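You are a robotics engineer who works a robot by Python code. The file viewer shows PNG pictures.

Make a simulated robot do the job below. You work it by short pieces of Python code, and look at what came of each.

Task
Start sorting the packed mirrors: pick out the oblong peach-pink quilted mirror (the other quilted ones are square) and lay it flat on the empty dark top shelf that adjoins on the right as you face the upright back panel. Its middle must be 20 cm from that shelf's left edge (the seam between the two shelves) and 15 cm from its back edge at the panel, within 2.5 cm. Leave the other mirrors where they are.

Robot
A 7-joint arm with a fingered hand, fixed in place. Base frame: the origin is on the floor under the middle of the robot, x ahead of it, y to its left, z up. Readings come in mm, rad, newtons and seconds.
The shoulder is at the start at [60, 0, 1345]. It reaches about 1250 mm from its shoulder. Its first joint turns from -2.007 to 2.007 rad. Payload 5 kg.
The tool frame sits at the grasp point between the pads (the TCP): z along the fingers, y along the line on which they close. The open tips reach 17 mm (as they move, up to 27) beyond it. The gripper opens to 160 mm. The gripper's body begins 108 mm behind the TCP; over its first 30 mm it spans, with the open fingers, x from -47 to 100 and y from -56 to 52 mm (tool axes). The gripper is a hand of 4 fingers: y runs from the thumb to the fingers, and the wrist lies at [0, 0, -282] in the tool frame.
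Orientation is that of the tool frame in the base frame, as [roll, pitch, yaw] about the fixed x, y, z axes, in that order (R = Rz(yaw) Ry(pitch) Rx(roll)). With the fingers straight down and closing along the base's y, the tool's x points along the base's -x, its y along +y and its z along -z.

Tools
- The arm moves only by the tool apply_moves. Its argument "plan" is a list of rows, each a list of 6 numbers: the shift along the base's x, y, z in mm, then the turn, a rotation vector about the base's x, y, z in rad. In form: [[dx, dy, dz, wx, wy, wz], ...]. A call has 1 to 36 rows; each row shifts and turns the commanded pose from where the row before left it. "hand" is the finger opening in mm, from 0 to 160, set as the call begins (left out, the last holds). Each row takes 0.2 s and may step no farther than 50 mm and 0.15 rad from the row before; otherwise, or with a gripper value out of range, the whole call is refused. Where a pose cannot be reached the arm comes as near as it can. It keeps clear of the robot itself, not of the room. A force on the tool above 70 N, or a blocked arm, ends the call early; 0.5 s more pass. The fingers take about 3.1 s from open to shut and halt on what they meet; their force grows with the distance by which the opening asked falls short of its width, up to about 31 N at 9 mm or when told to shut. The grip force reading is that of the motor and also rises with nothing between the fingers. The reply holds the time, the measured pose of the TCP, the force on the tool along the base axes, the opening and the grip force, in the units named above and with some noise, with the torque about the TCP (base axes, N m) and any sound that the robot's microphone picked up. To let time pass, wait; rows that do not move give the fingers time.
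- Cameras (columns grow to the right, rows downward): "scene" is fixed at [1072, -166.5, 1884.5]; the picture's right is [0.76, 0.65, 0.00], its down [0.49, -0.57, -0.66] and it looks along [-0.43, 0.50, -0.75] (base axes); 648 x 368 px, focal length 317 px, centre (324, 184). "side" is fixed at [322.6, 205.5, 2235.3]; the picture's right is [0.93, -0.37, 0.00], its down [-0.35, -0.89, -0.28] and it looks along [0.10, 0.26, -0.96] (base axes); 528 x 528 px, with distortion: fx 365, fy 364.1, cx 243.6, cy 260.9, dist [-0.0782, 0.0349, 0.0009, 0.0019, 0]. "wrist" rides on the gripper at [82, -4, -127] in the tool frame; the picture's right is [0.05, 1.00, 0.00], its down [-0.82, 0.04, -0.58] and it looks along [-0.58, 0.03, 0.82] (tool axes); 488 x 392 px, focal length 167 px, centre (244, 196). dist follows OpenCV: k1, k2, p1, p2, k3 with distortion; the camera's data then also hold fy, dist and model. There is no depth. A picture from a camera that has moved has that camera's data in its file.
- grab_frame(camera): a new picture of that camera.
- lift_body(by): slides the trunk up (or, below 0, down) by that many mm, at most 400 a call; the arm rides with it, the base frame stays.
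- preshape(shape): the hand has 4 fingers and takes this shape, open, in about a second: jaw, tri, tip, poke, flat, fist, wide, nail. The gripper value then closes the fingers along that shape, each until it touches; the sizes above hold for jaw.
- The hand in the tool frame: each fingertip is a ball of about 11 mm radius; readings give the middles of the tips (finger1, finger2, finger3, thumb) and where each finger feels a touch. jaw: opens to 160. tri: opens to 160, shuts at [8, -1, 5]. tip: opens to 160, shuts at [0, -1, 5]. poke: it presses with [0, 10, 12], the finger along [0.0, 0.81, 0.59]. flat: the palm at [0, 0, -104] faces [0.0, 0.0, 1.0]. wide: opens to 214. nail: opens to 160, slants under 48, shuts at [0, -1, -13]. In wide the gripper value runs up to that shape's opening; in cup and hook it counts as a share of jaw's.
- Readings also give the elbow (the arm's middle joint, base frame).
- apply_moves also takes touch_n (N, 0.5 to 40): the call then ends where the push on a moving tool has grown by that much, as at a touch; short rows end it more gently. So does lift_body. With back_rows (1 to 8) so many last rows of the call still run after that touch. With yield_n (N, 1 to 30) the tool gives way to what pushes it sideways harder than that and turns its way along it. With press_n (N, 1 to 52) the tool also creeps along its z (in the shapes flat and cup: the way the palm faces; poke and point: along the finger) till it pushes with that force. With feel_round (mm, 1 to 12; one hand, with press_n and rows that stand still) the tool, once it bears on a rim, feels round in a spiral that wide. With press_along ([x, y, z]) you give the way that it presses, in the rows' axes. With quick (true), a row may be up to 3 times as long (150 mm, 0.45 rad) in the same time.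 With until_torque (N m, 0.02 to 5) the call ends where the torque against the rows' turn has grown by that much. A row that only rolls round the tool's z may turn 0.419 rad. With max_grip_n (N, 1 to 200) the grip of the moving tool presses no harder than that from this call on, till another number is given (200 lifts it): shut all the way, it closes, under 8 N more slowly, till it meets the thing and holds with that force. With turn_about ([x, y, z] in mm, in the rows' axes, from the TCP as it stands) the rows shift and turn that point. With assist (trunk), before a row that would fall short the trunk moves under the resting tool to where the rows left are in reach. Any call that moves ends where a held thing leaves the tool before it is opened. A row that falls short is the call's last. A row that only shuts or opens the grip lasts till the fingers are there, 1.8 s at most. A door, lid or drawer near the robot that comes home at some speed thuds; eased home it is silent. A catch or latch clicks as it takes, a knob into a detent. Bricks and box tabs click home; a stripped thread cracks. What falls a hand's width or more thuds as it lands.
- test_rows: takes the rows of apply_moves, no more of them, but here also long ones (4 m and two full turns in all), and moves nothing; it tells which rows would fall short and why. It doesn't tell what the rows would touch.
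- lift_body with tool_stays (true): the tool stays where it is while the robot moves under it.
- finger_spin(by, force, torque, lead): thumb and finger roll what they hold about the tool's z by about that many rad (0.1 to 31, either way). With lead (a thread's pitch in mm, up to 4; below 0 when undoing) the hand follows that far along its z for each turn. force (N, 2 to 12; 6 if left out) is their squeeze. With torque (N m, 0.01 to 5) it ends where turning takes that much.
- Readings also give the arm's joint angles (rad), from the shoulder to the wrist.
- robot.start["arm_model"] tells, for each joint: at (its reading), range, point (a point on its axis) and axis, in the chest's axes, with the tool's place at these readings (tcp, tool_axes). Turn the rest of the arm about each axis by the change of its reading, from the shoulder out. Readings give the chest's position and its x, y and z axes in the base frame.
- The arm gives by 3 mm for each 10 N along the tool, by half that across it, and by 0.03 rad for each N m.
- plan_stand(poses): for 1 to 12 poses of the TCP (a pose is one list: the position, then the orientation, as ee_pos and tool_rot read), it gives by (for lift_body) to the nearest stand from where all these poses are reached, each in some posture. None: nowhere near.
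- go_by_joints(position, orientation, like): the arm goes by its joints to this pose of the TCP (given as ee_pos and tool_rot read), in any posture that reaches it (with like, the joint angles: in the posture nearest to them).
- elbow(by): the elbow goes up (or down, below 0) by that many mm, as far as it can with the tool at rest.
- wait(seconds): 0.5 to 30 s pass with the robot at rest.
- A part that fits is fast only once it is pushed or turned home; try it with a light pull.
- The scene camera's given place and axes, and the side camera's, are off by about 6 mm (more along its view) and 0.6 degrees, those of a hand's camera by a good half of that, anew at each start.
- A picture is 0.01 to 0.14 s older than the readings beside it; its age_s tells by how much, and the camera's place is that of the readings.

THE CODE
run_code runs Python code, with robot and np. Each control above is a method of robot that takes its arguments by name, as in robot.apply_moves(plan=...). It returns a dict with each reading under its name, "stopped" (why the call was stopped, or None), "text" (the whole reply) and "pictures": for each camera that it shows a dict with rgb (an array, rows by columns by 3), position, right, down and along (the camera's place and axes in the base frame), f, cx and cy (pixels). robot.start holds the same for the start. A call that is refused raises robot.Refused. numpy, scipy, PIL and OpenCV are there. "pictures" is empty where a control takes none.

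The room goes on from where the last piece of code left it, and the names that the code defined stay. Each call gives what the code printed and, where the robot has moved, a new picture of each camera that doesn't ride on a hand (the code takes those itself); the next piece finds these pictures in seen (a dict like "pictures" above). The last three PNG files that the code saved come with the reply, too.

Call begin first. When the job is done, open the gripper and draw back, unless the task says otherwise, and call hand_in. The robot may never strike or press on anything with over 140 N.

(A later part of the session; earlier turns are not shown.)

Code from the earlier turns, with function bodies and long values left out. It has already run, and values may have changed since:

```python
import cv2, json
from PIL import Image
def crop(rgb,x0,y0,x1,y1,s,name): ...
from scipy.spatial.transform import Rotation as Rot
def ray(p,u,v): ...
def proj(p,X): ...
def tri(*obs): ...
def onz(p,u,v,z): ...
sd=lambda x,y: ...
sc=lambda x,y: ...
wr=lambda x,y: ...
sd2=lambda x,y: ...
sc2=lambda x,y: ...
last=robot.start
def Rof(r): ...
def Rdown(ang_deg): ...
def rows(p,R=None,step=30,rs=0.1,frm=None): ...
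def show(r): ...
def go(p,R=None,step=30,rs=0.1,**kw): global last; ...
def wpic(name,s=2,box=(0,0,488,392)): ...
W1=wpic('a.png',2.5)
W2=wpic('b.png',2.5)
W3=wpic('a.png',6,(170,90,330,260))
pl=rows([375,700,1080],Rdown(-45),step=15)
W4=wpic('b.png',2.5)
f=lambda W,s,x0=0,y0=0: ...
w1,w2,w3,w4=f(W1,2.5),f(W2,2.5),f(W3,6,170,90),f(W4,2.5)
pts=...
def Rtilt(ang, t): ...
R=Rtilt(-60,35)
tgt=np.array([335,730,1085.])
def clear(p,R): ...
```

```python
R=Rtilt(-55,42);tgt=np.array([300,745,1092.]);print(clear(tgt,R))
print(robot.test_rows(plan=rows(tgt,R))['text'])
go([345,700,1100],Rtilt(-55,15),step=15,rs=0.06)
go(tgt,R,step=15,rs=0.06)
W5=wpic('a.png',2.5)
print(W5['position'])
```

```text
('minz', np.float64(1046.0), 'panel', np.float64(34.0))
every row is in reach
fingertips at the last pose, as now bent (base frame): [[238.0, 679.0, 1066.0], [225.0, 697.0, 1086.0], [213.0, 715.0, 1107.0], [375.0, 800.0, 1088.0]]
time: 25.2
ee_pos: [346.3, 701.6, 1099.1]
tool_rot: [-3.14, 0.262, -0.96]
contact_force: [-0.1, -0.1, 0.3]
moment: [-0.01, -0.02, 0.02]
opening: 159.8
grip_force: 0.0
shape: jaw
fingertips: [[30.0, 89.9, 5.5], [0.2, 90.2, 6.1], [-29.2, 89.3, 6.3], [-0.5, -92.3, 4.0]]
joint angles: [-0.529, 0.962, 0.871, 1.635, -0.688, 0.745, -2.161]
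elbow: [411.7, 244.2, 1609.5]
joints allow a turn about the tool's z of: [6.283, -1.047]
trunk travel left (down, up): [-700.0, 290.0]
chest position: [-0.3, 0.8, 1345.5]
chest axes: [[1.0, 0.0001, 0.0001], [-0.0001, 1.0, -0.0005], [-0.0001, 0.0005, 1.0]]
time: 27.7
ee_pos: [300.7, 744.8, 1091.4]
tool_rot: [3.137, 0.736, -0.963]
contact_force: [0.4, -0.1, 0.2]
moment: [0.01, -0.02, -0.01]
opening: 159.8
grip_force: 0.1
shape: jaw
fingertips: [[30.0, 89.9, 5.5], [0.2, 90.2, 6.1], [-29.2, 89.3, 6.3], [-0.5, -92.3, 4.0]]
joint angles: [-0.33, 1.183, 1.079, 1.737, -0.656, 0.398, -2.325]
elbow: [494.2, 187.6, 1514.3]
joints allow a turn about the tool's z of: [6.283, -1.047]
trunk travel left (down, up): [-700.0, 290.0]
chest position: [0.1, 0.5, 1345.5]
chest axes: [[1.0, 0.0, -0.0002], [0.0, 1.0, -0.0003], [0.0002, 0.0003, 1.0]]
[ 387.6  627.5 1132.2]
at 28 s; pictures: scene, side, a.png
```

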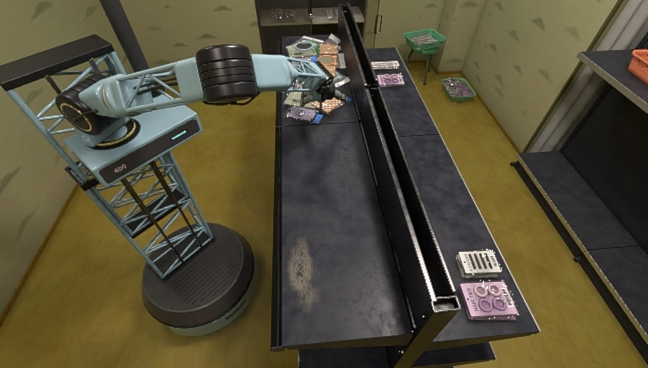

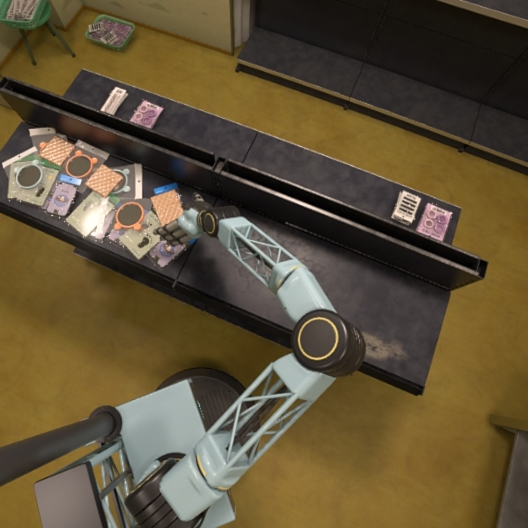

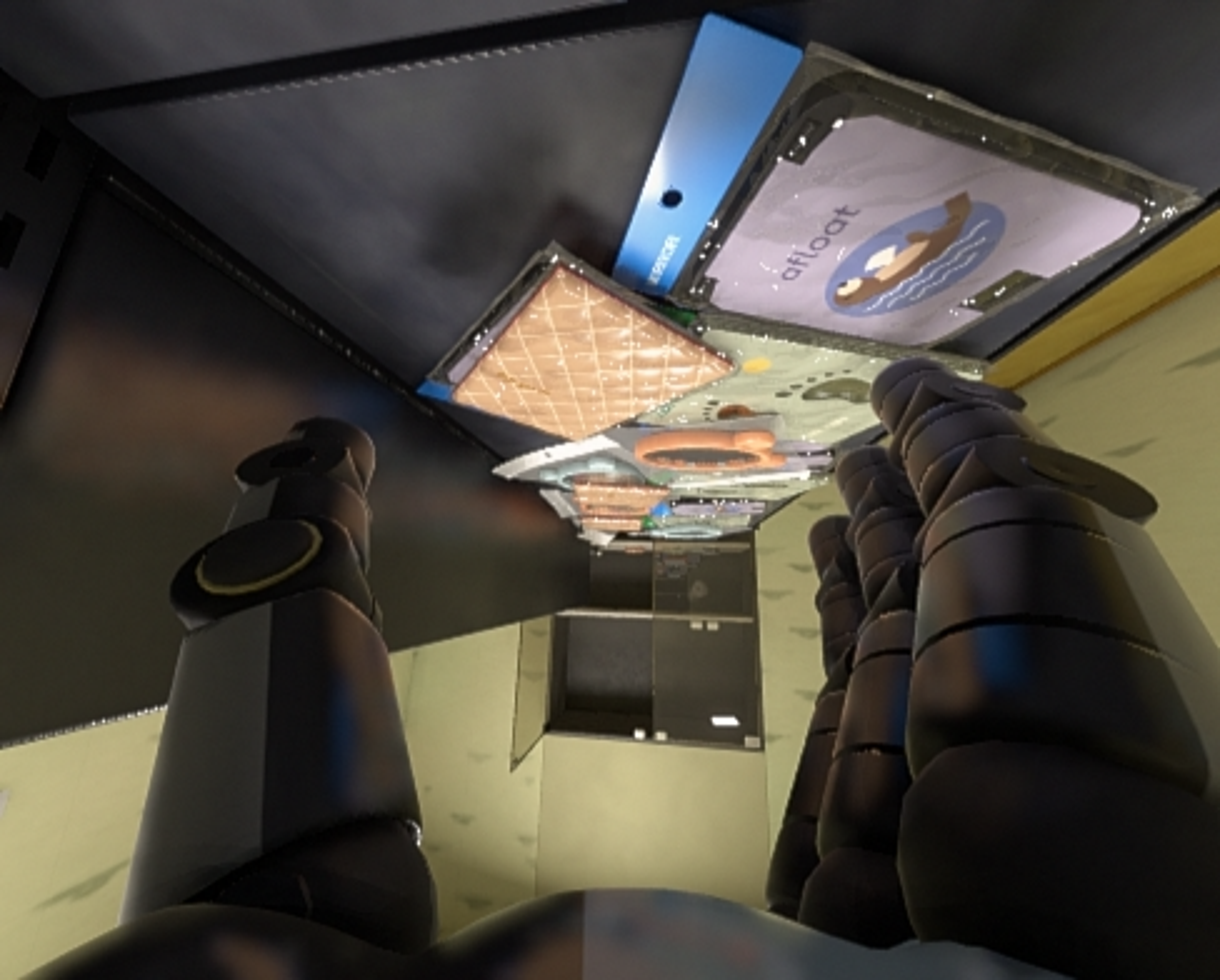

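```python
def wavg(n=4):
    ps=[robot.grab_frame(camera='wrist')['pictures']['wrist'] for i in range(n)]
    p=dict(ps[-1]);p['rgb']=np.mean([q['rgb'].astype(float) for q in ps],0)
    for k in('position','right','down','along'):p[k]=np.mean([q[k] for q in ps],0)
    return p
def cropg(p,box,s,name,g=0.7):
    rgb=(255*(np.asarray(p['rgb'],float)/255)**g).clip(0,255).astype(np.uint8)
    im=Image.fromarray(rgb).crop(box).resize((int((box[2]-box[0])*s),int((box[3]-box[1])*s)),Image.LANCZOS)
    im.save(name)
W5=wavg();cropg(W5,(160,85,320,190),8,'a.png')
R=Rtilt(-80,42);tgt=np.array([270,795,1090.]);print(clear(tgt,R))
print(robot.test_rows(plan=rows(tgt,R))['text'])
go(tgt,R,step=15,rs=0.06)
W6=wavg();cropg(W6,(0,0,488,392),2.5,'b.png',1)
print(W6['position'])
```

```text
('minz', np.float64(1044.0), 'panel', np.float64(18.0))
every row is in reach
fingertips at the last pose, as now bent (base frame): [[184.0, 760.0, 1065.0], [180.0, 782.0, 1085.0], [176.0, 804.0, 1105.0], [360.0, 813.0, 1087.0]]
time: 30.4
ee_pos: [269.8, 793.2, 1090.3]
tool_rot: [-3.136, 0.735, -1.391]
contact_force: [0.1, -0.6, 0.0]
moment: [0.0, 0.0, 0.03]
opening: 159.8
grip_force: 0.1
shape: jaw
fingertips: [[30.0, 89.9, 5.5], [0.2, 90.2, 6.1], [-29.2, 89.3, 6.3], [-0.5, -92.3, 4.0]]
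joint angles: [-0.761, 0.867, 0.578, 1.829, -0.452, -0.07, -1.836]
elbow: [338.8, 297.9, 1640.3]
joints allow a turn about the tool's z of: [6.283, -2.269]
trunk travel left (down, up): [-700.0, 290.0]
chest position: [-0.3, 0.7, 1345.5]
chest axes: [[1.0, -0.0001, 0.0002], [0.0001, 1.0, -0.0004], [-0.0002, 0.0004, 1.0]]
[ 299.8  650.9 1130.7]
at 30 s; pictures: scene, side, a.png, b.png
```

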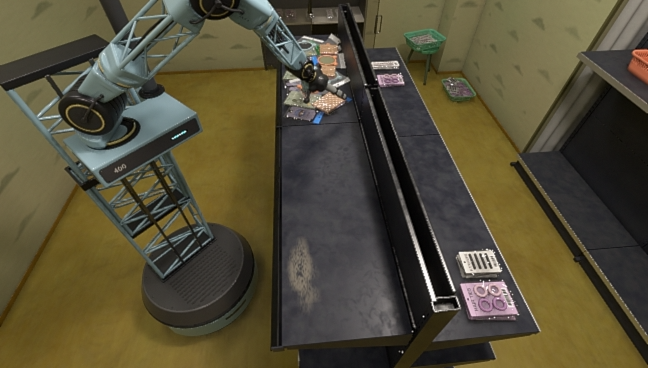

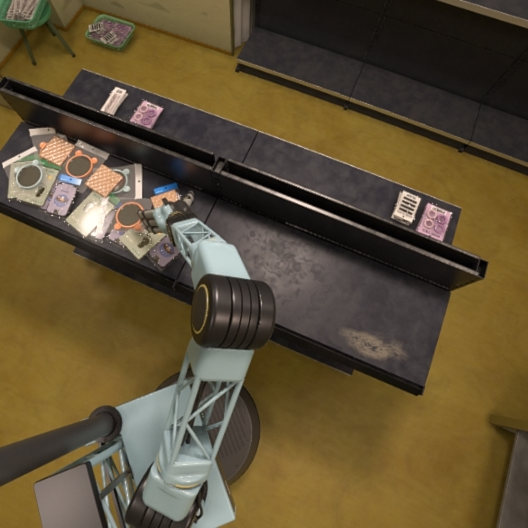

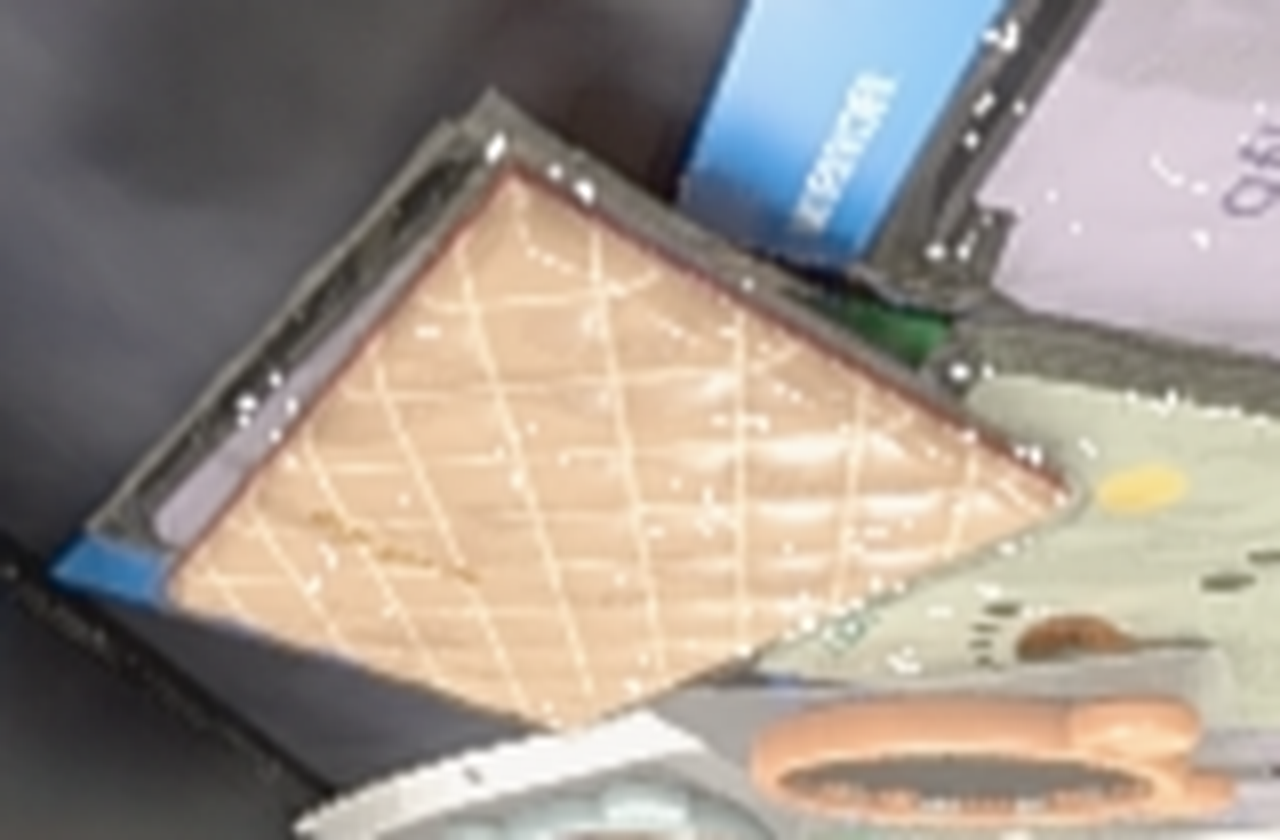

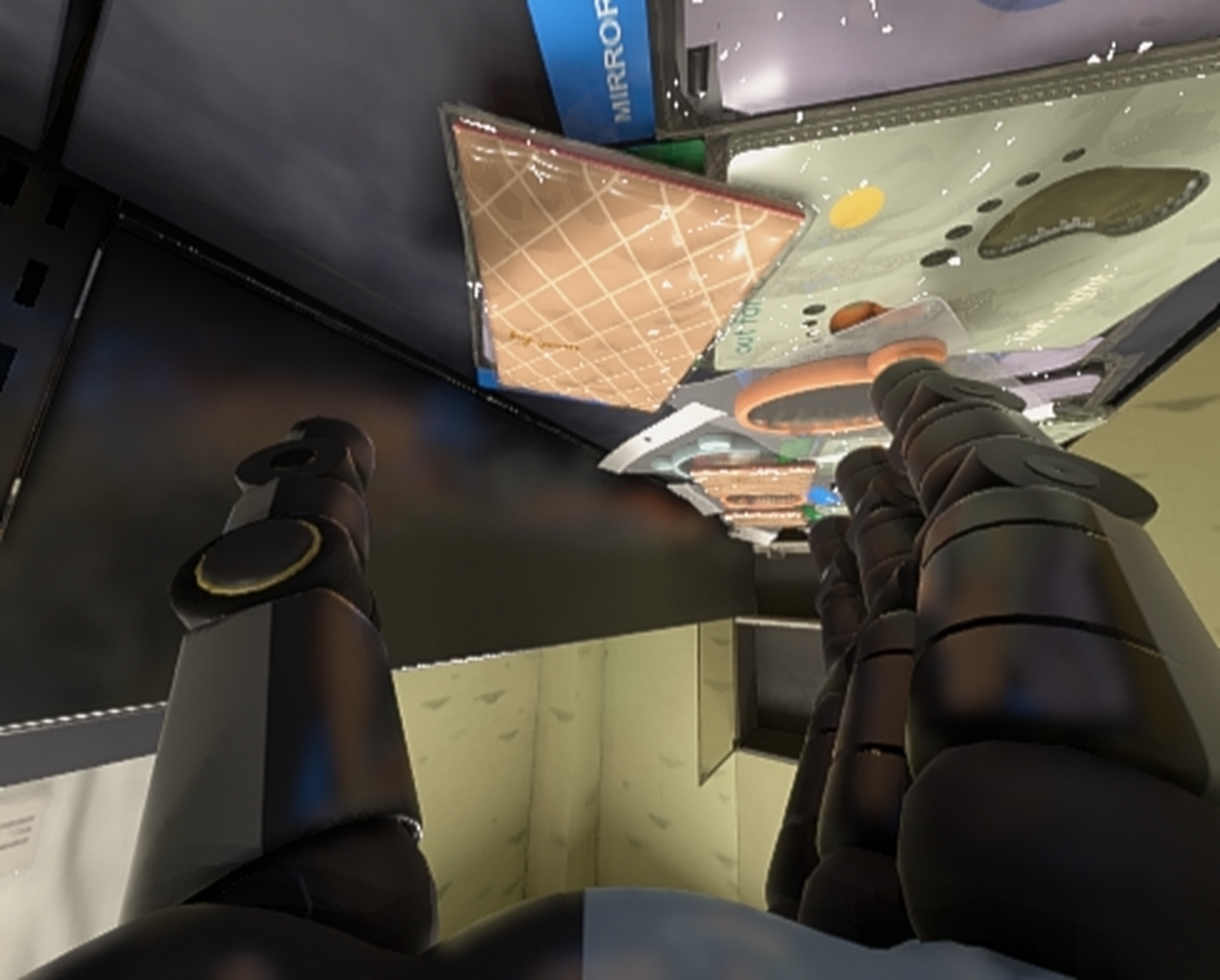

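```python
cropg(W6,(165,30,345,175),7,'a.png')
w5=f(W5,8,160,85);w6=f(W6,2.5)
ex={'NR':[(512,180),(458,130)],'NL':[(1065,503),(804,222)],'FL':[(565,735),(656,411)],'FR':[(168,595),(498,388)],'sun':[(1142,488),(858,207)],'hdr far R':[(48,575),(479,386)]}
obs={}
for n,q in pts.items():
    o=[g(*a) for g,a in zip((w1,w2,w3,w4),q)]
    if n in ex:o+=[w5(*ex[n][0]),w6(*ex[n][1])]
    if n=='hole2':o+=[f(W5,2.5)(672,198)]
    obs[n]=o
    print(n,tri(*o))
from scipy.optimize import least_squares
names=list(obs)
def corr(p,c):
    B=np.c_[p['right'],p['down'],p['along']];B2=B@Rot.from_rotvec(c[3:6]).as_matrix()
    q=dict(p);q['position']=p['position']+B@c[:3];q['right'],q['down'],q['along']=B2.T;return q
def res(x):
    c=x[:6];r=[]
    for i,n in enumerate(names):
        for p,u,v in obs[n]: r+=list((proj(corr(p,c),x[6+3*i:9+3*i])-[u,v])/0.7)
    return np.r_[r,c[:3]/3.5,c[3:]/0.007]
x0=np.r_[np.zeros(6),np.concatenate([tri(*obs[n])[0] for n in names])]
s=least_squares(res,x0);CC=s.x[:6];print(CC.round(4),np.sqrt(np.mean(s.fun**2)))
for i,n in enumerate(names):print(n,s.x[6+3*i:9+3*i].round(1))
```

```text
NR (array([ 323. ,  746.5, 1019.7]), [1.6, 1.5, 2.1, 4.6, 2.4, 4.0])
NL (array([ 226.6,  742.9, 1027.3]), [2.2, 1.6, 2.9, 4.8, 1.8, 4.2])
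FL (array([ 220.8,  891.5, 1024.2]), [2.9, 1.0, 2.5, 4.2, 3.8, 3.7])
FR (array([ 318.5,  894.4, 1018.9]), [2.2, 0.4, 2.5, 4.4, 2.7, 2.6])
hdr far R (array([ 334.2,  928.2, 1006.1]), [2.2, 1.1, 2.9, 4.8, 2.8, 4.4])
hdr far L (array([ 243.2,  924.3, 1015.4]), [1.5, 1.1, 1.2, 2.4])
sun (array([ 207.8,  742.2, 1018.9]), [2.4, 0.8, 2.2, 6.4, 1.8, 4.8])
hdr hole (array([ 287.7,  914.4, 1013.2]), [1.4, 0.8, 1.4, 2.1])
hole2 (array([ 302.6,  710.9, 1007.7]), [1.0, 1.7, 1.0, 5.2, 3.7])
[ 2.71920e+00 -4.05990e+00  1.20888e+01 -7.90000e-03 -6.00000e-04
  9.90000e-03] 0.8641682254646788
NR [ 317.3  749.6 1016.6]
NL [ 224.2  746.4 1024.7]
FL [ 219.5  890.2 1021.9]
FR [ 313.7  892.9 1015.8]
hdr far R [ 329.2  925.9 1003. ]
hdr far L [ 240.5  927.9 1006.4]
sun [ 206.   745.8 1016.1]
hdr hole [ 284.7  918.  1003.7]
hole2 [ 297.1  714.8 1002.9]
at 30 s; pictures: a.png
```

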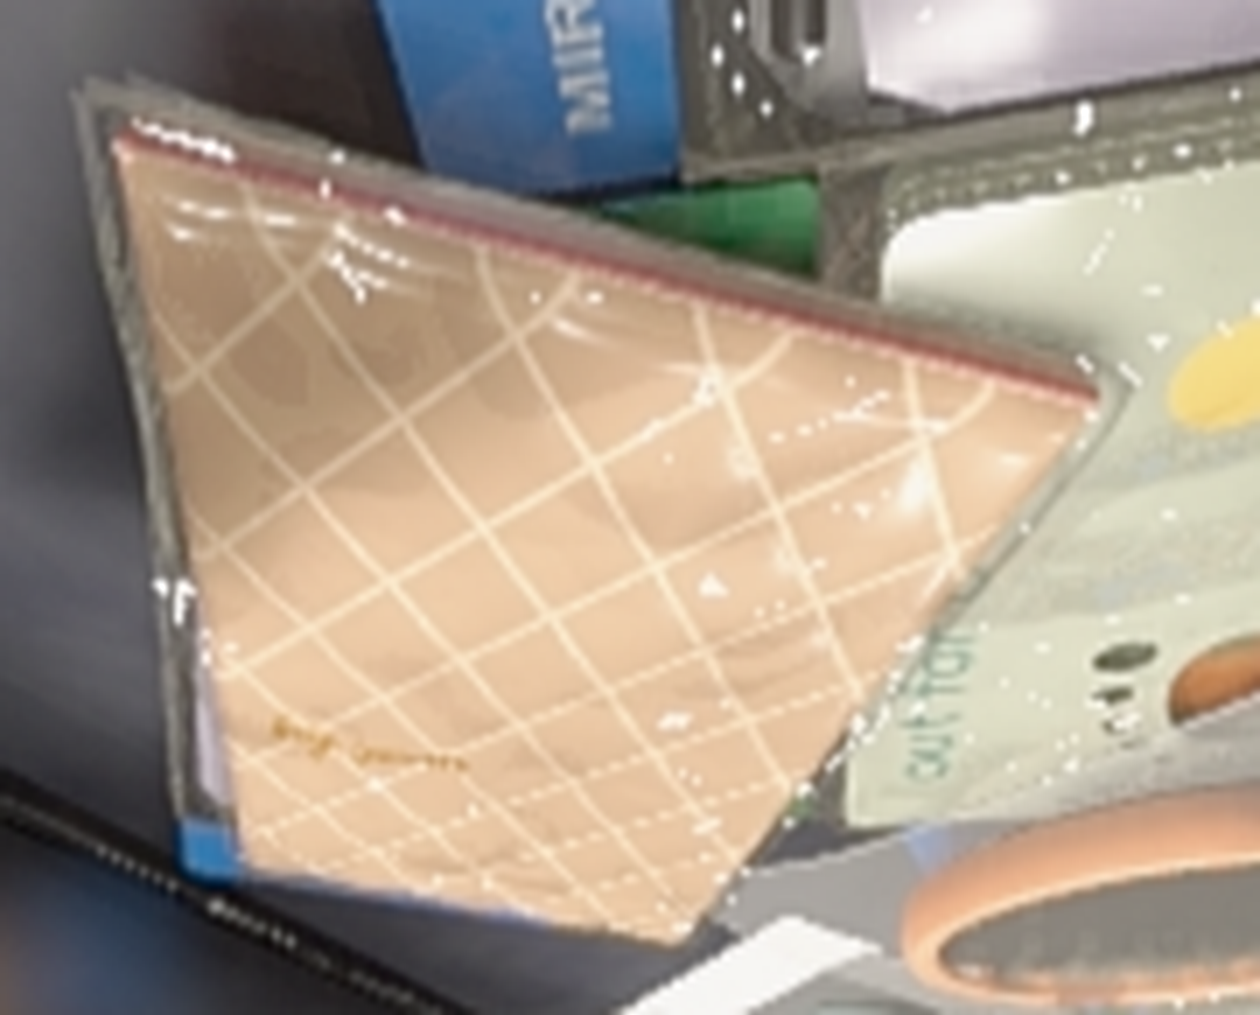

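```python
def ctri(*o): return tri(*[(corr(p,CC),u,v) for p,u,v in o])
w6z=f(W6,7,165,30);w4z=f(W4,7,160,160)
print('text L',ctri(w3(237,665),w6z(277,728),w5(310,517),w4z(342,577)))
print('text R',ctri(w3(378,678),w6z(467,765),w5(478,577),w4z(445,640)))
print('green far corner',ctri(w3(690,700),w6z(850,828),w5(760,672),w4z(615,762)))
print('green near corner',ctri(w3(542,208),w6z(885,235),w5(968,385),w4z(812,515)))
print('purple under far corner',ctri(w3(205,785),w6z(208,800),w5(160,535),w4z(192,605)))
print('green hdr',ctri(w3(500,212),w6z(815,180),w5(950,322)))
print('seam back',ctri(w1(370,358),w2(309,397),w4(347,408)))
im=cv2.resize(np.asarray(W6['rgb']).astype(np.uint8),None,fx=2.5,fy=2.5,interpolation=cv2.INTER_CUBIC)
im=(255*(im/255.)**0.6).astype(np.uint8)
for col,p in(((255,0,0),W6),((0,255,0),corr(W6,CC))):
    for t in last['fingertips']:
        X=np.array(last['ee_pos'])+Rof(last).apply(t)
        for k in range(200):
            v=np.random.randn(3);d=X-p['position'];d/=np.linalg.norm(d);v-=d*(v@d);v*=11/np.linalg.norm(v)
            u=(proj(p,X+v)+.5)*2.5;cv2.circle(im,(int(u[0]),int(u[1])),1,col,-1)
Image.fromarray(im).save('a.png')
```

```text
text L (array([ 305.8,  837.2, 1017.7]), [0.5, 1.0, 0.5, 1.0])
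text R (array([ 274.7,  836.4, 1019.7]), [0.8, 0.9, 0.4, 0.3])
green far corner (array([ 204.4,  842. , 1018. ]), [0.8, 0.9, 1.3, 1.3])
green near corner (array([ 249.4,  742. , 1018.3]), [2.2, 2.2, 1.3, 2.9])
purple under far corner (array([ 319.1,  881.4, 1008.6]), [0.4, 1.8, 0.9, 1.5])
green hdr (array([ 255.2,  742.1, 1011.1]), [0.6, 1.0, 0.6])
seam back (array([452.5, 804.9, 997.2]), [1.1, 0.4, 1.5])
at 30 s; pictures: a.png
```

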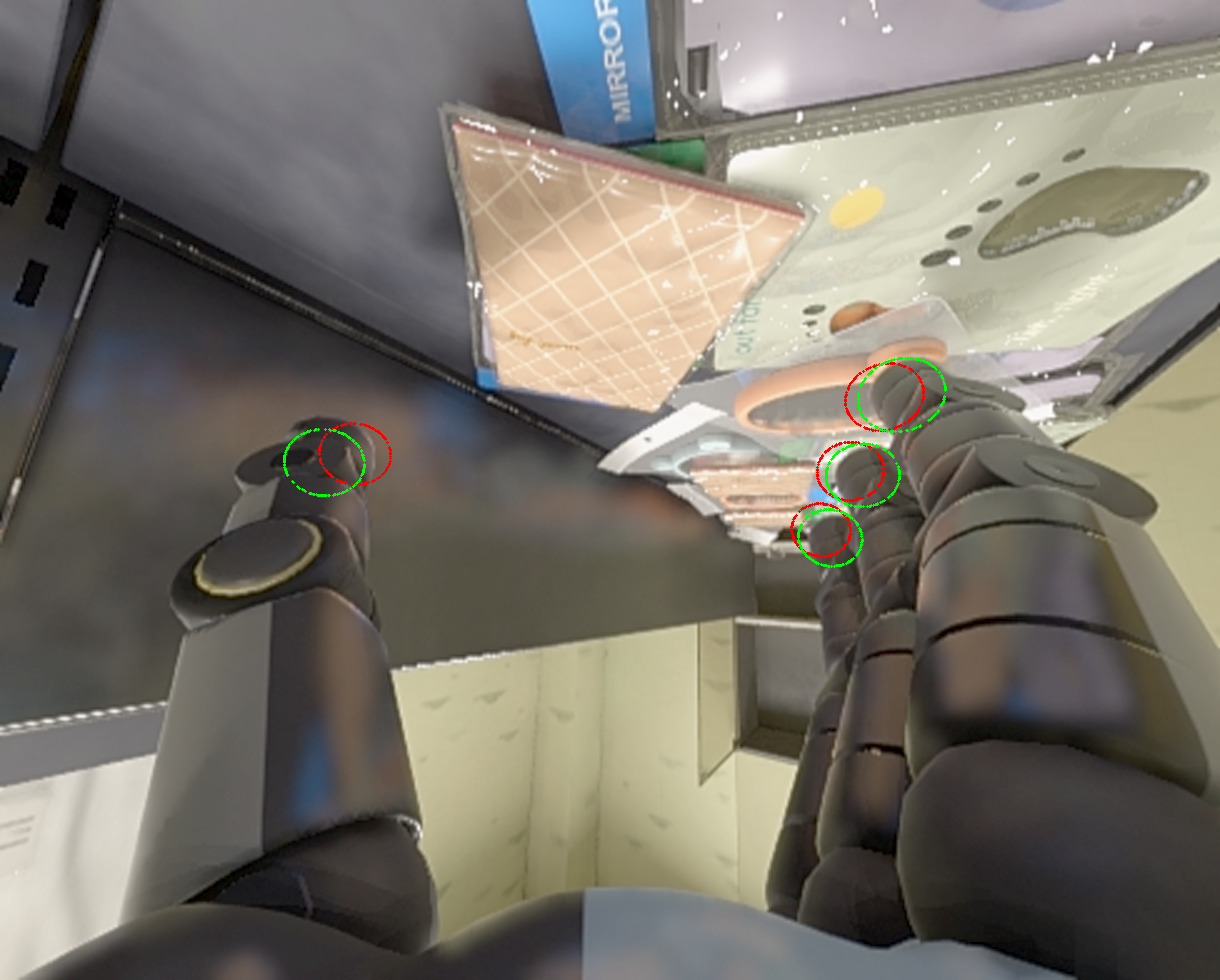

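```python
def ortho(p,z,x0,x1,y0,y1,s,name=None,g=0.75,grid=20):
    xs=np.arange(x0,x1,1/s);ys=np.arange(y1,y0,-1/s);X,Y=np.meshgrid(xs,ys)
    Z=z(X,Y) if callable(z) else np.full_like(X,z)
    D=np.stack([X,Y,Z],-1)-p['position'];c=np.stack([D@p['right'],D@p['down'],D@p['along']],-1)
    if 'dist' in p:
        K=np.array([[p['f'],0,p['cx']],[0,p.get('fy',p['f']),p['cy']],[0,0,1.]])
        uv=cv2.projectPoints(c.reshape(-1,1,3),np.zeros(3),np.zeros(3),K,np.array(p['dist'],float))[0].reshape(X.shape+(2,));u,v=uv[...,0],uv[...,1]
    else: u=p['cx']+p['f']*c[...,0]/c[...,2];v=p['cy']+p['f']*c[...,1]/c[...,2]
    im=cv2.remap((255*(np.asarray(p['rgb'],float)/255)**g).astype(np.uint8),u.astype(np.float32),v.astype(np.float32),cv2.INTER_CUBIC)
    if grid:
        for x in range(int(np.ceil(x0/grid))*grid,int(x1),grid):
            cv2.putText(im,str(x),(int((x-x0)*s)-12,12),0,.4,(255,255,0),1)
            for y in range(int(np.ceil(y0/grid))*grid,int(y1),grid):
                cv2.drawMarker(im,(int((x-x0)*s),int((y1-y)*s)),(255,0,0),cv2.MARKER_CROSS,6,1)
        for y in range(int(np.ceil(y0/grid))*grid,int(y1),grid):cv2.putText(im,str(y),(0,int((y1-y)*s)+4),0,.4,(255,255,0),1)
    if name:Image.fromarray(im).save(name)
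    return im
ortho(corr(W3,CC),1010,160,380,680,960,4,'a.png')
ortho(corr(W6,CC),1010,160,380,680,960,4,'b.png');
```

```text
at 30 s; pictures: a.png, b.png
```

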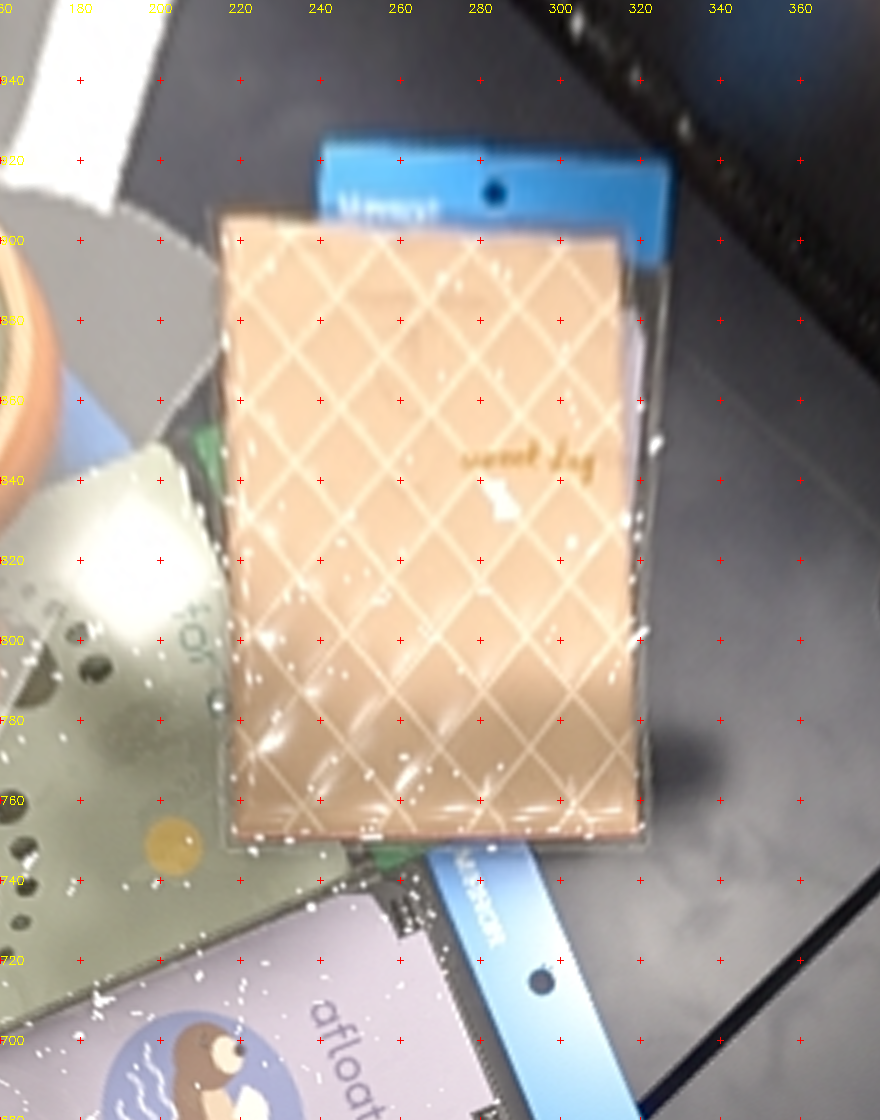

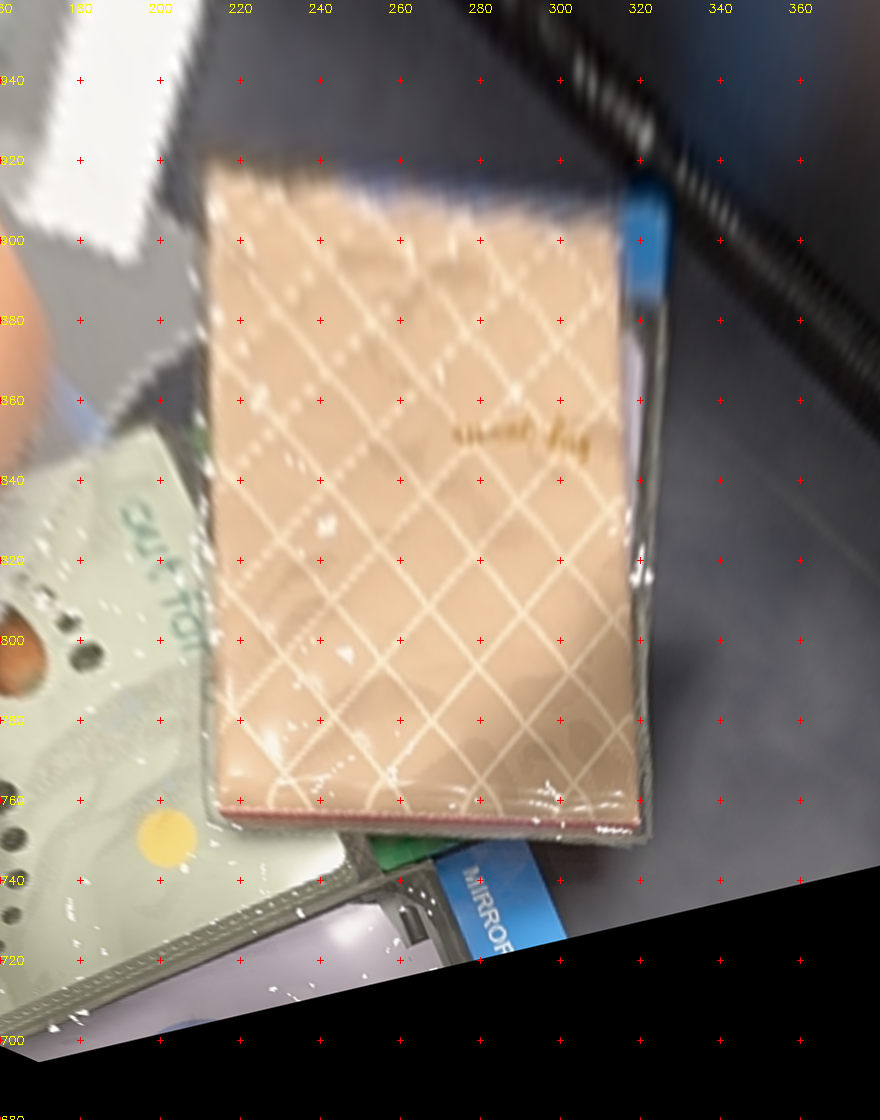

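```python
go([270,740,1130],Rtilt(-85,20),step=15,rs=0.06)
go([440,560,1110],Rdown(-135),step=20,rs=0.08)
W7=wavg();cropg(W7,(0,0,488,392),2.5,'a.png',0.7)
r=robot.preshape(shape='wide');print(r['text'])
for h in (190,175,165,160,155,150,145,140):
    r=robot.apply_moves(plan=[[0]*6]*4,hand=h);print(h,r['opening'],r['fingertips'])
last=r
```

```text
time: 32.2
ee_pos: [269.0, 740.0, 1129.5]
tool_rot: [3.139, 0.348, -1.482]
contact_force: [0.1, -0.9, -0.1]
moment: [0.03, 0.01, 0.0]
opening: 159.8
grip_force: 0.0
shape: jaw
fingertips: [[30.0, 89.9, 5.5], [0.2, 90.2, 6.1], [-29.2, 89.3, 6.3], [-0.5, -92.3, 4.0]]
joint angles: [-0.906, 0.716, 0.464, 1.752, -0.367, 0.429, -1.7]
elbow: [263.5, 295.4, 1696.5]
joints allow a turn about the tool's z of: [5.585, -1.92]
trunk travel left (down, up): [-700.0, 290.0]
chest position: [-0.1, 0.4, 1345.5]
chest axes: [[1.0, 0.0, 0.0], [0.0, 1.0, -0.0002], [0.0, 0.0002, 1.0]]
time: 35.4
ee_pos: [441.3, 562.1, 1110.1]
tool_rot: [-3.139, -0.003, -2.36]
contact_force: [-0.9, 0.1, -0.4]
moment: [-0.03, -0.01, 0.01]
opening: 159.8
grip_force: 0.0
shape: jaw
fingertips: [[30.0, 89.9, 5.5], [0.2, 90.2, 6.1], [-29.2, 89.3, 6.3], [-0.5, -92.3, 4.0]]
joint angles: [-0.848, 0.674, 0.171, 1.756, -0.166, 0.728, -1.246]
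elbow: [283.4, 266.3, 1708.1]
joints allow a turn about the tool's z of: [5.236, -2.443]
trunk travel left (down, up): [-700.0, 290.0]
chest position: [-0.2, 0.7, 1345.5]
chest axes: [[1.0, 0.0001, 0.0], [-0.0001, 1.0, -0.0004], [0.0, 0.0004, 1.0]]
time: 36.3
ee_pos: [441.7, 562.5, 1109.8]
tool_rot: [-3.138, -0.001, -2.358]
contact_force: [-0.3, -0.3, -0.4]
moment: [0.01, 0.03, 0.03]
opening: 213.2
grip_force: 0.1
shape: wide
fingertips: [[30.7, 118.5, -11.4], [-0.6, 118.1, -11.1], [-30.0, 118.4, -11.1], [0.4, -118.2, -14.9]]
joint angles: [-0.848, 0.674, 0.171, 1.756, -0.166, 0.728, -1.246]
elbow: [279.8, 264.2, 1709.8]
trunk travel left (down, up): [-700.0, 290.0]
chest position: [0.0, 0.6, 1345.4]
chest axes: [[1.0, 0.0, -0.0001], [0.0, 1.0, -0.0003], [0.0001, 0.0003, 1.0]]
190 190.0 [[29.7, 106.1, -2.9], [-0.1, 106.3, -2.9], [-30.2, 106.0, -3.4], [0.3, -107.6, -5.1]]
175 173.3 [[30.8, 98.0, 2.0], [-0.1, 97.5, 1.9], [-30.1, 98.1, 2.6], [0.4, -100.8, -0.3]]
165 164.3 [[29.5, 93.2, 5.3], [-0.2, 92.8, 5.3], [-30.0, 93.1, 5.2], [0.0, -95.4, 3.2]]
160 159.9 [[30.0, 90.6, 7.6], [0.1, 91.0, 7.2], [-29.9, 90.5, 7.8], [-0.3, -92.7, 3.3]]
155 153.6 [[29.5, 86.9, 5.7], [-0.7, 87.4, 6.4], [-29.9, 88.1, 5.2], [0.2, -89.7, 4.0]]
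150 150.2 [[29.7, 85.2, 5.4], [0.0, 85.4, 6.2], [-30.7, 85.3, 7.6], [-0.3, -87.0, 3.5]]
145 144.8 [[29.5, 81.8, 5.3], [0.0, 82.8, 6.5], [-30.0, 83.0, 6.9], [0.1, -86.0, 4.6]]
140 138.0 [[30.1, 79.5, 6.3], [-0.4, 79.7, 6.2], [-30.2, 80.0, 6.7], [-0.1, -82.2, 4.8]]
at 47 s; pictures: scene, side, a.png
```

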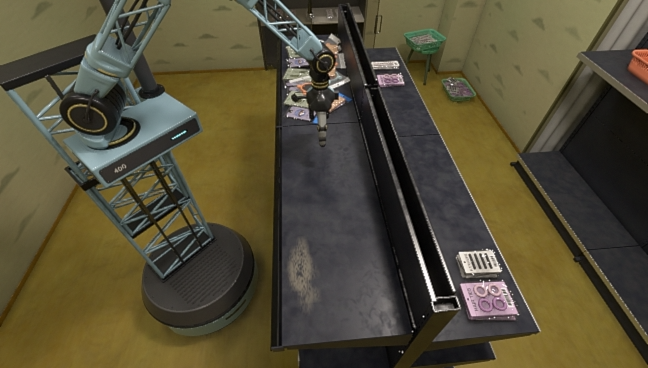

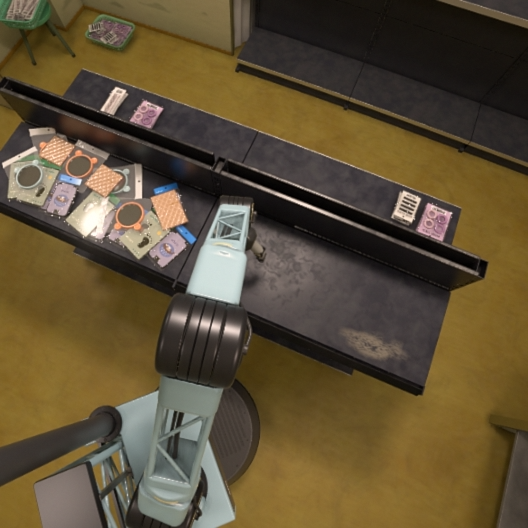

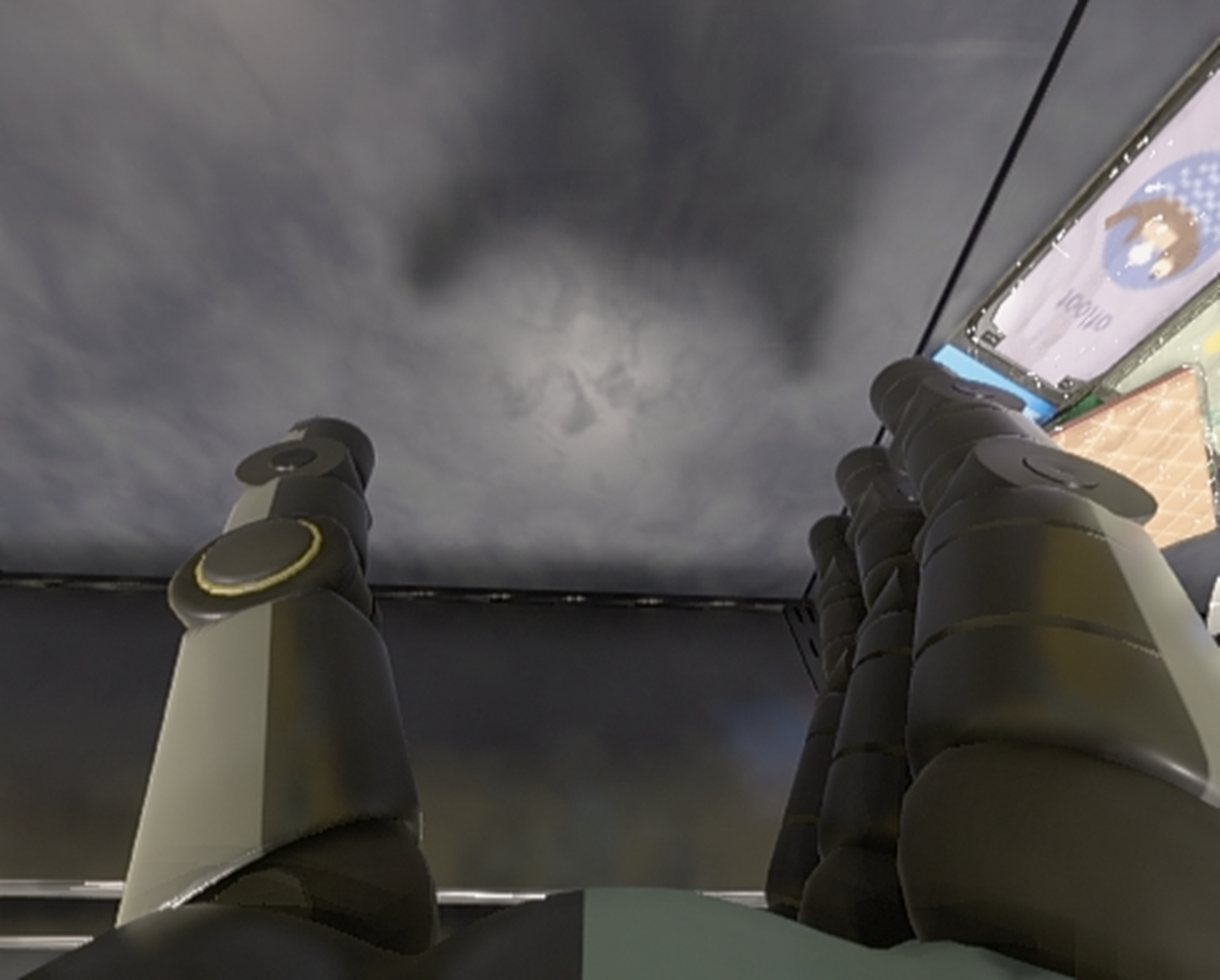

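```python
go([441,562,1040],Rdown(-135),step=20,hand=160)
W8=wavg()
last=robot.apply_moves(plan=[[0,0,-1.5,0,0,0]]*24,touch_n=2);print(last['text'])
last=robot.wait(seconds=0.6);print(last['text'])
```

```text
time: 48.7
ee_pos: [440.6, 561.2, 1039.6]
tool_rot: [3.138, -0.002, -2.359]
contact_force: [0.5, 0.7, -0.4]
moment: [-0.02, 0.04, 0.0]
opening: 159.2
grip_force: 0.0
shape: wide
fingertips: [[29.0, 90.9, 6.4], [-0.1, 90.8, 6.1], [-30.0, 91.5, 5.7], [-0.1, -93.3, 3.5]]
joint angles: [-0.85, 0.775, 0.164, 1.761, -0.19, 0.621, -1.23]
elbow: [307.0, 289.6, 1672.7]
joints allow a turn about the tool's z of: [5.236, -2.443]
trunk travel left (down, up): [-700.0, 290.0]
chest position: [-0.1, 0.4, 1345.5]
chest axes: [[1.0, 0.0, 0.0], [0.0, 1.0, -0.0002], [0.0, 0.0002, 1.0]]
time: 53.0
ee_pos: [440.2, 561.9, 1016.2]
tool_rot: [3.138, -0.002, -2.359]
contact_force: [-0.2, -0.2, 1.3]
moment: [-0.01, -0.03, 0.01]
opening: 159.0
grip_force: 0.1
shape: wide
fingertips: [[29.0, 90.9, 6.4], [-0.1, 90.8, 6.1], [-30.0, 91.5, 5.7], [-0.1, -93.3, 3.5]]
touch: [-, -, -, [0.0, -92.8, 16.0]]
joint angles: [-0.855, 0.812, 0.159, 1.758, -0.201, 0.59, -1.222]
elbow: [314.2, 299.6, 1659.7]
joints allow a turn about the tool's z of: [5.236, -2.443]
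trunk travel left (down, up): [-700.0, 290.0]
chest position: [0.0, 0.5, 1345.4]
chest axes: [[1.0, 0.0, 0.0], [0.0, 1.0, -0.0003], [0.0, 0.0003, 1.0]]
stopped in row 19: the force on the tool changed by as much as was asked; the commanded pose now lies on the row's line, as far along as the tool got
time: 53.5
ee_pos: [440.0, 562.1, 1016.3]
tool_rot: [3.138, -0.002, -2.359]
contact_force: [0.2, -0.6, 2.5]
mean force: [-0.18, -0.43, 1.02]
moment: [-0.09, -0.07, 0.04]
opening: 159.7
grip_force: 0.1
shape: wide
fingertips: [[29.0, 90.9, 6.4], [-0.1, 90.8, 6.1], [-30.0, 91.5, 5.7], [-0.1, -93.3, 3.5]]
touch: [-, -, -, [-0.1, -92.5, 15.9]]
joint angles: [-0.857, 0.812, 0.159, 1.758, -0.201, 0.59, -1.22]
elbow: [314.2, 299.6, 1659.7]
trunk travel left (down, up): [-700.0, 290.0]
chest position: [-0.1, 0.5, 1345.5]
chest axes: [[1.0, 0.0, 0.0], [0.0, 1.0, -0.0003], [0.0, 0.0003, 1.0]]
at 54 s; pictures: scene, side
```

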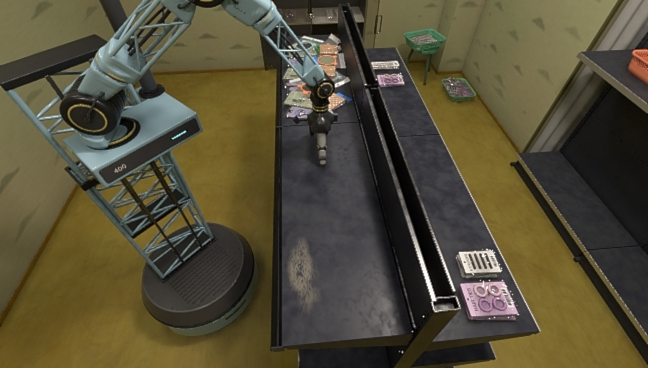

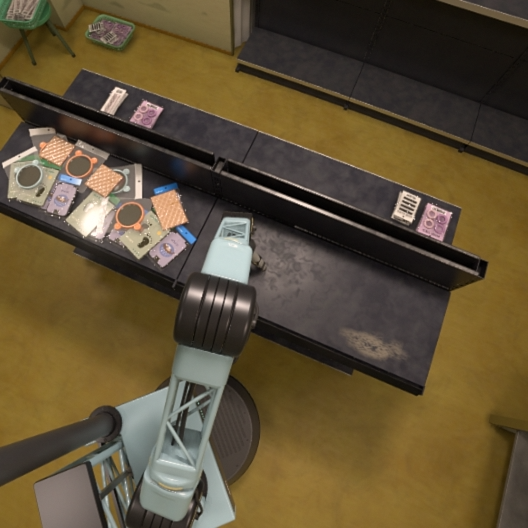

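```python
go([440,562,1090],Rdown(-135),step=20)
RG=Rtilt(-178.35,-4.3);print(RG.as_matrix().round(3))
go([290,740,1095],Rdown(-178.35),step=20,rs=0.08)
W9=wavg();cropg(W9,(0,0,488,392),2.5,'a.png',0.8)
go([262,805,1075],RG,step=12,rs=0.05)
W10=wavg();cropg(W10,(0,0,488,392),2.5,'b.png',0.8)
```

```text
time: 54.8
ee_pos: [441.0, 561.1, 1090.1]
tool_rot: [-3.137, 0.001, -2.358]
contact_force: [-0.7, 0.0, 0.4]
moment: [-0.01, 0.03, 0.02]
opening: 160.3
grip_force: 0.0
shape: wide
fingertips: [[29.0, 90.9, 6.4], [-0.1, 90.8, 6.1], [-30.0, 91.5, 5.7], [-0.1, -92.0, 4.8]]
joint angles: [-0.84, 0.7, 0.185, 1.765, -0.194, 0.693, -1.223]
elbow: [291.2, 271.7, 1700.7]
joints allow a turn about the tool's z of: [5.236, -2.443]
trunk travel left (down, up): [-700.0, 290.0]
chest position: [0.1, 0.7, 1345.4]
chest axes: [[1.0, 0.0, -0.0001], [0.0, 1.0, -0.0005], [0.0001, 0.0005, 1.0]]
[[-0.997 -0.029 -0.075]
 [-0.029  1.    -0.002]
 [ 0.075  0.    -0.997]]
time: 57.7
ee_pos: [288.8, 739.4, 1095.4]
tool_rot: [3.141, 0.006, -3.105]
contact_force: [0.1, 0.5, 0.0]
moment: [-0.02, 0.0, -0.04]
opening: 159.6
grip_force: 0.1
shape: wide
fingertips: [[29.0, 90.9, 6.4], [-0.1, 90.8, 6.1], [-30.0, 91.5, 5.7], [-0.1, -92.0, 4.8]]
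joint angles: [-1.274, 0.833, -0.003, 1.461, -0.005, 0.845, -0.332]
elbow: [175.8, 380.7, 1649.1]
joints allow a turn about the tool's z of: [3.84, -3.316]
trunk travel left (down, up): [-700.0, 290.0]
chest position: [0.2, 0.6, 1345.4]
chest axes: [[1.0, -0.0001, -0.0002], [0.0001, 1.0, -0.0003], [0.0002, 0.0003, 1.0]]
time: 59.8
ee_pos: [262.0, 806.5, 1073.1]
tool_rot: [-3.141, -0.076, -3.114]
contact_force: [0.2, -1.4, 0.2]
moment: [-0.03, 0.01, -0.02]
opening: 159.6
grip_force: 0.1
shape: wide
fingertips: [[29.0, 90.9, 6.4], [-0.1, 90.8, 6.1], [-30.0, 91.5, 5.7], [-0.1, -92.0, 4.8]]
joint angles: [-1.272, 0.976, 0.049, 1.22, 0.038, 0.969, -0.319]
elbow: [190.1, 419.0, 1590.2]
joints allow a turn about the tool's z of: [3.84, -3.142]
trunk travel left (down, up): [-700.0, 290.0]
chest position: [0.0, 0.7, 1345.4]
chest axes: [[1.0, 0.0, -0.0001], [0.0, 1.0, -0.0004], [0.0001, 0.0004, 1.0]]
at 60 s; pictures: scene, side, a.png, b.png
```

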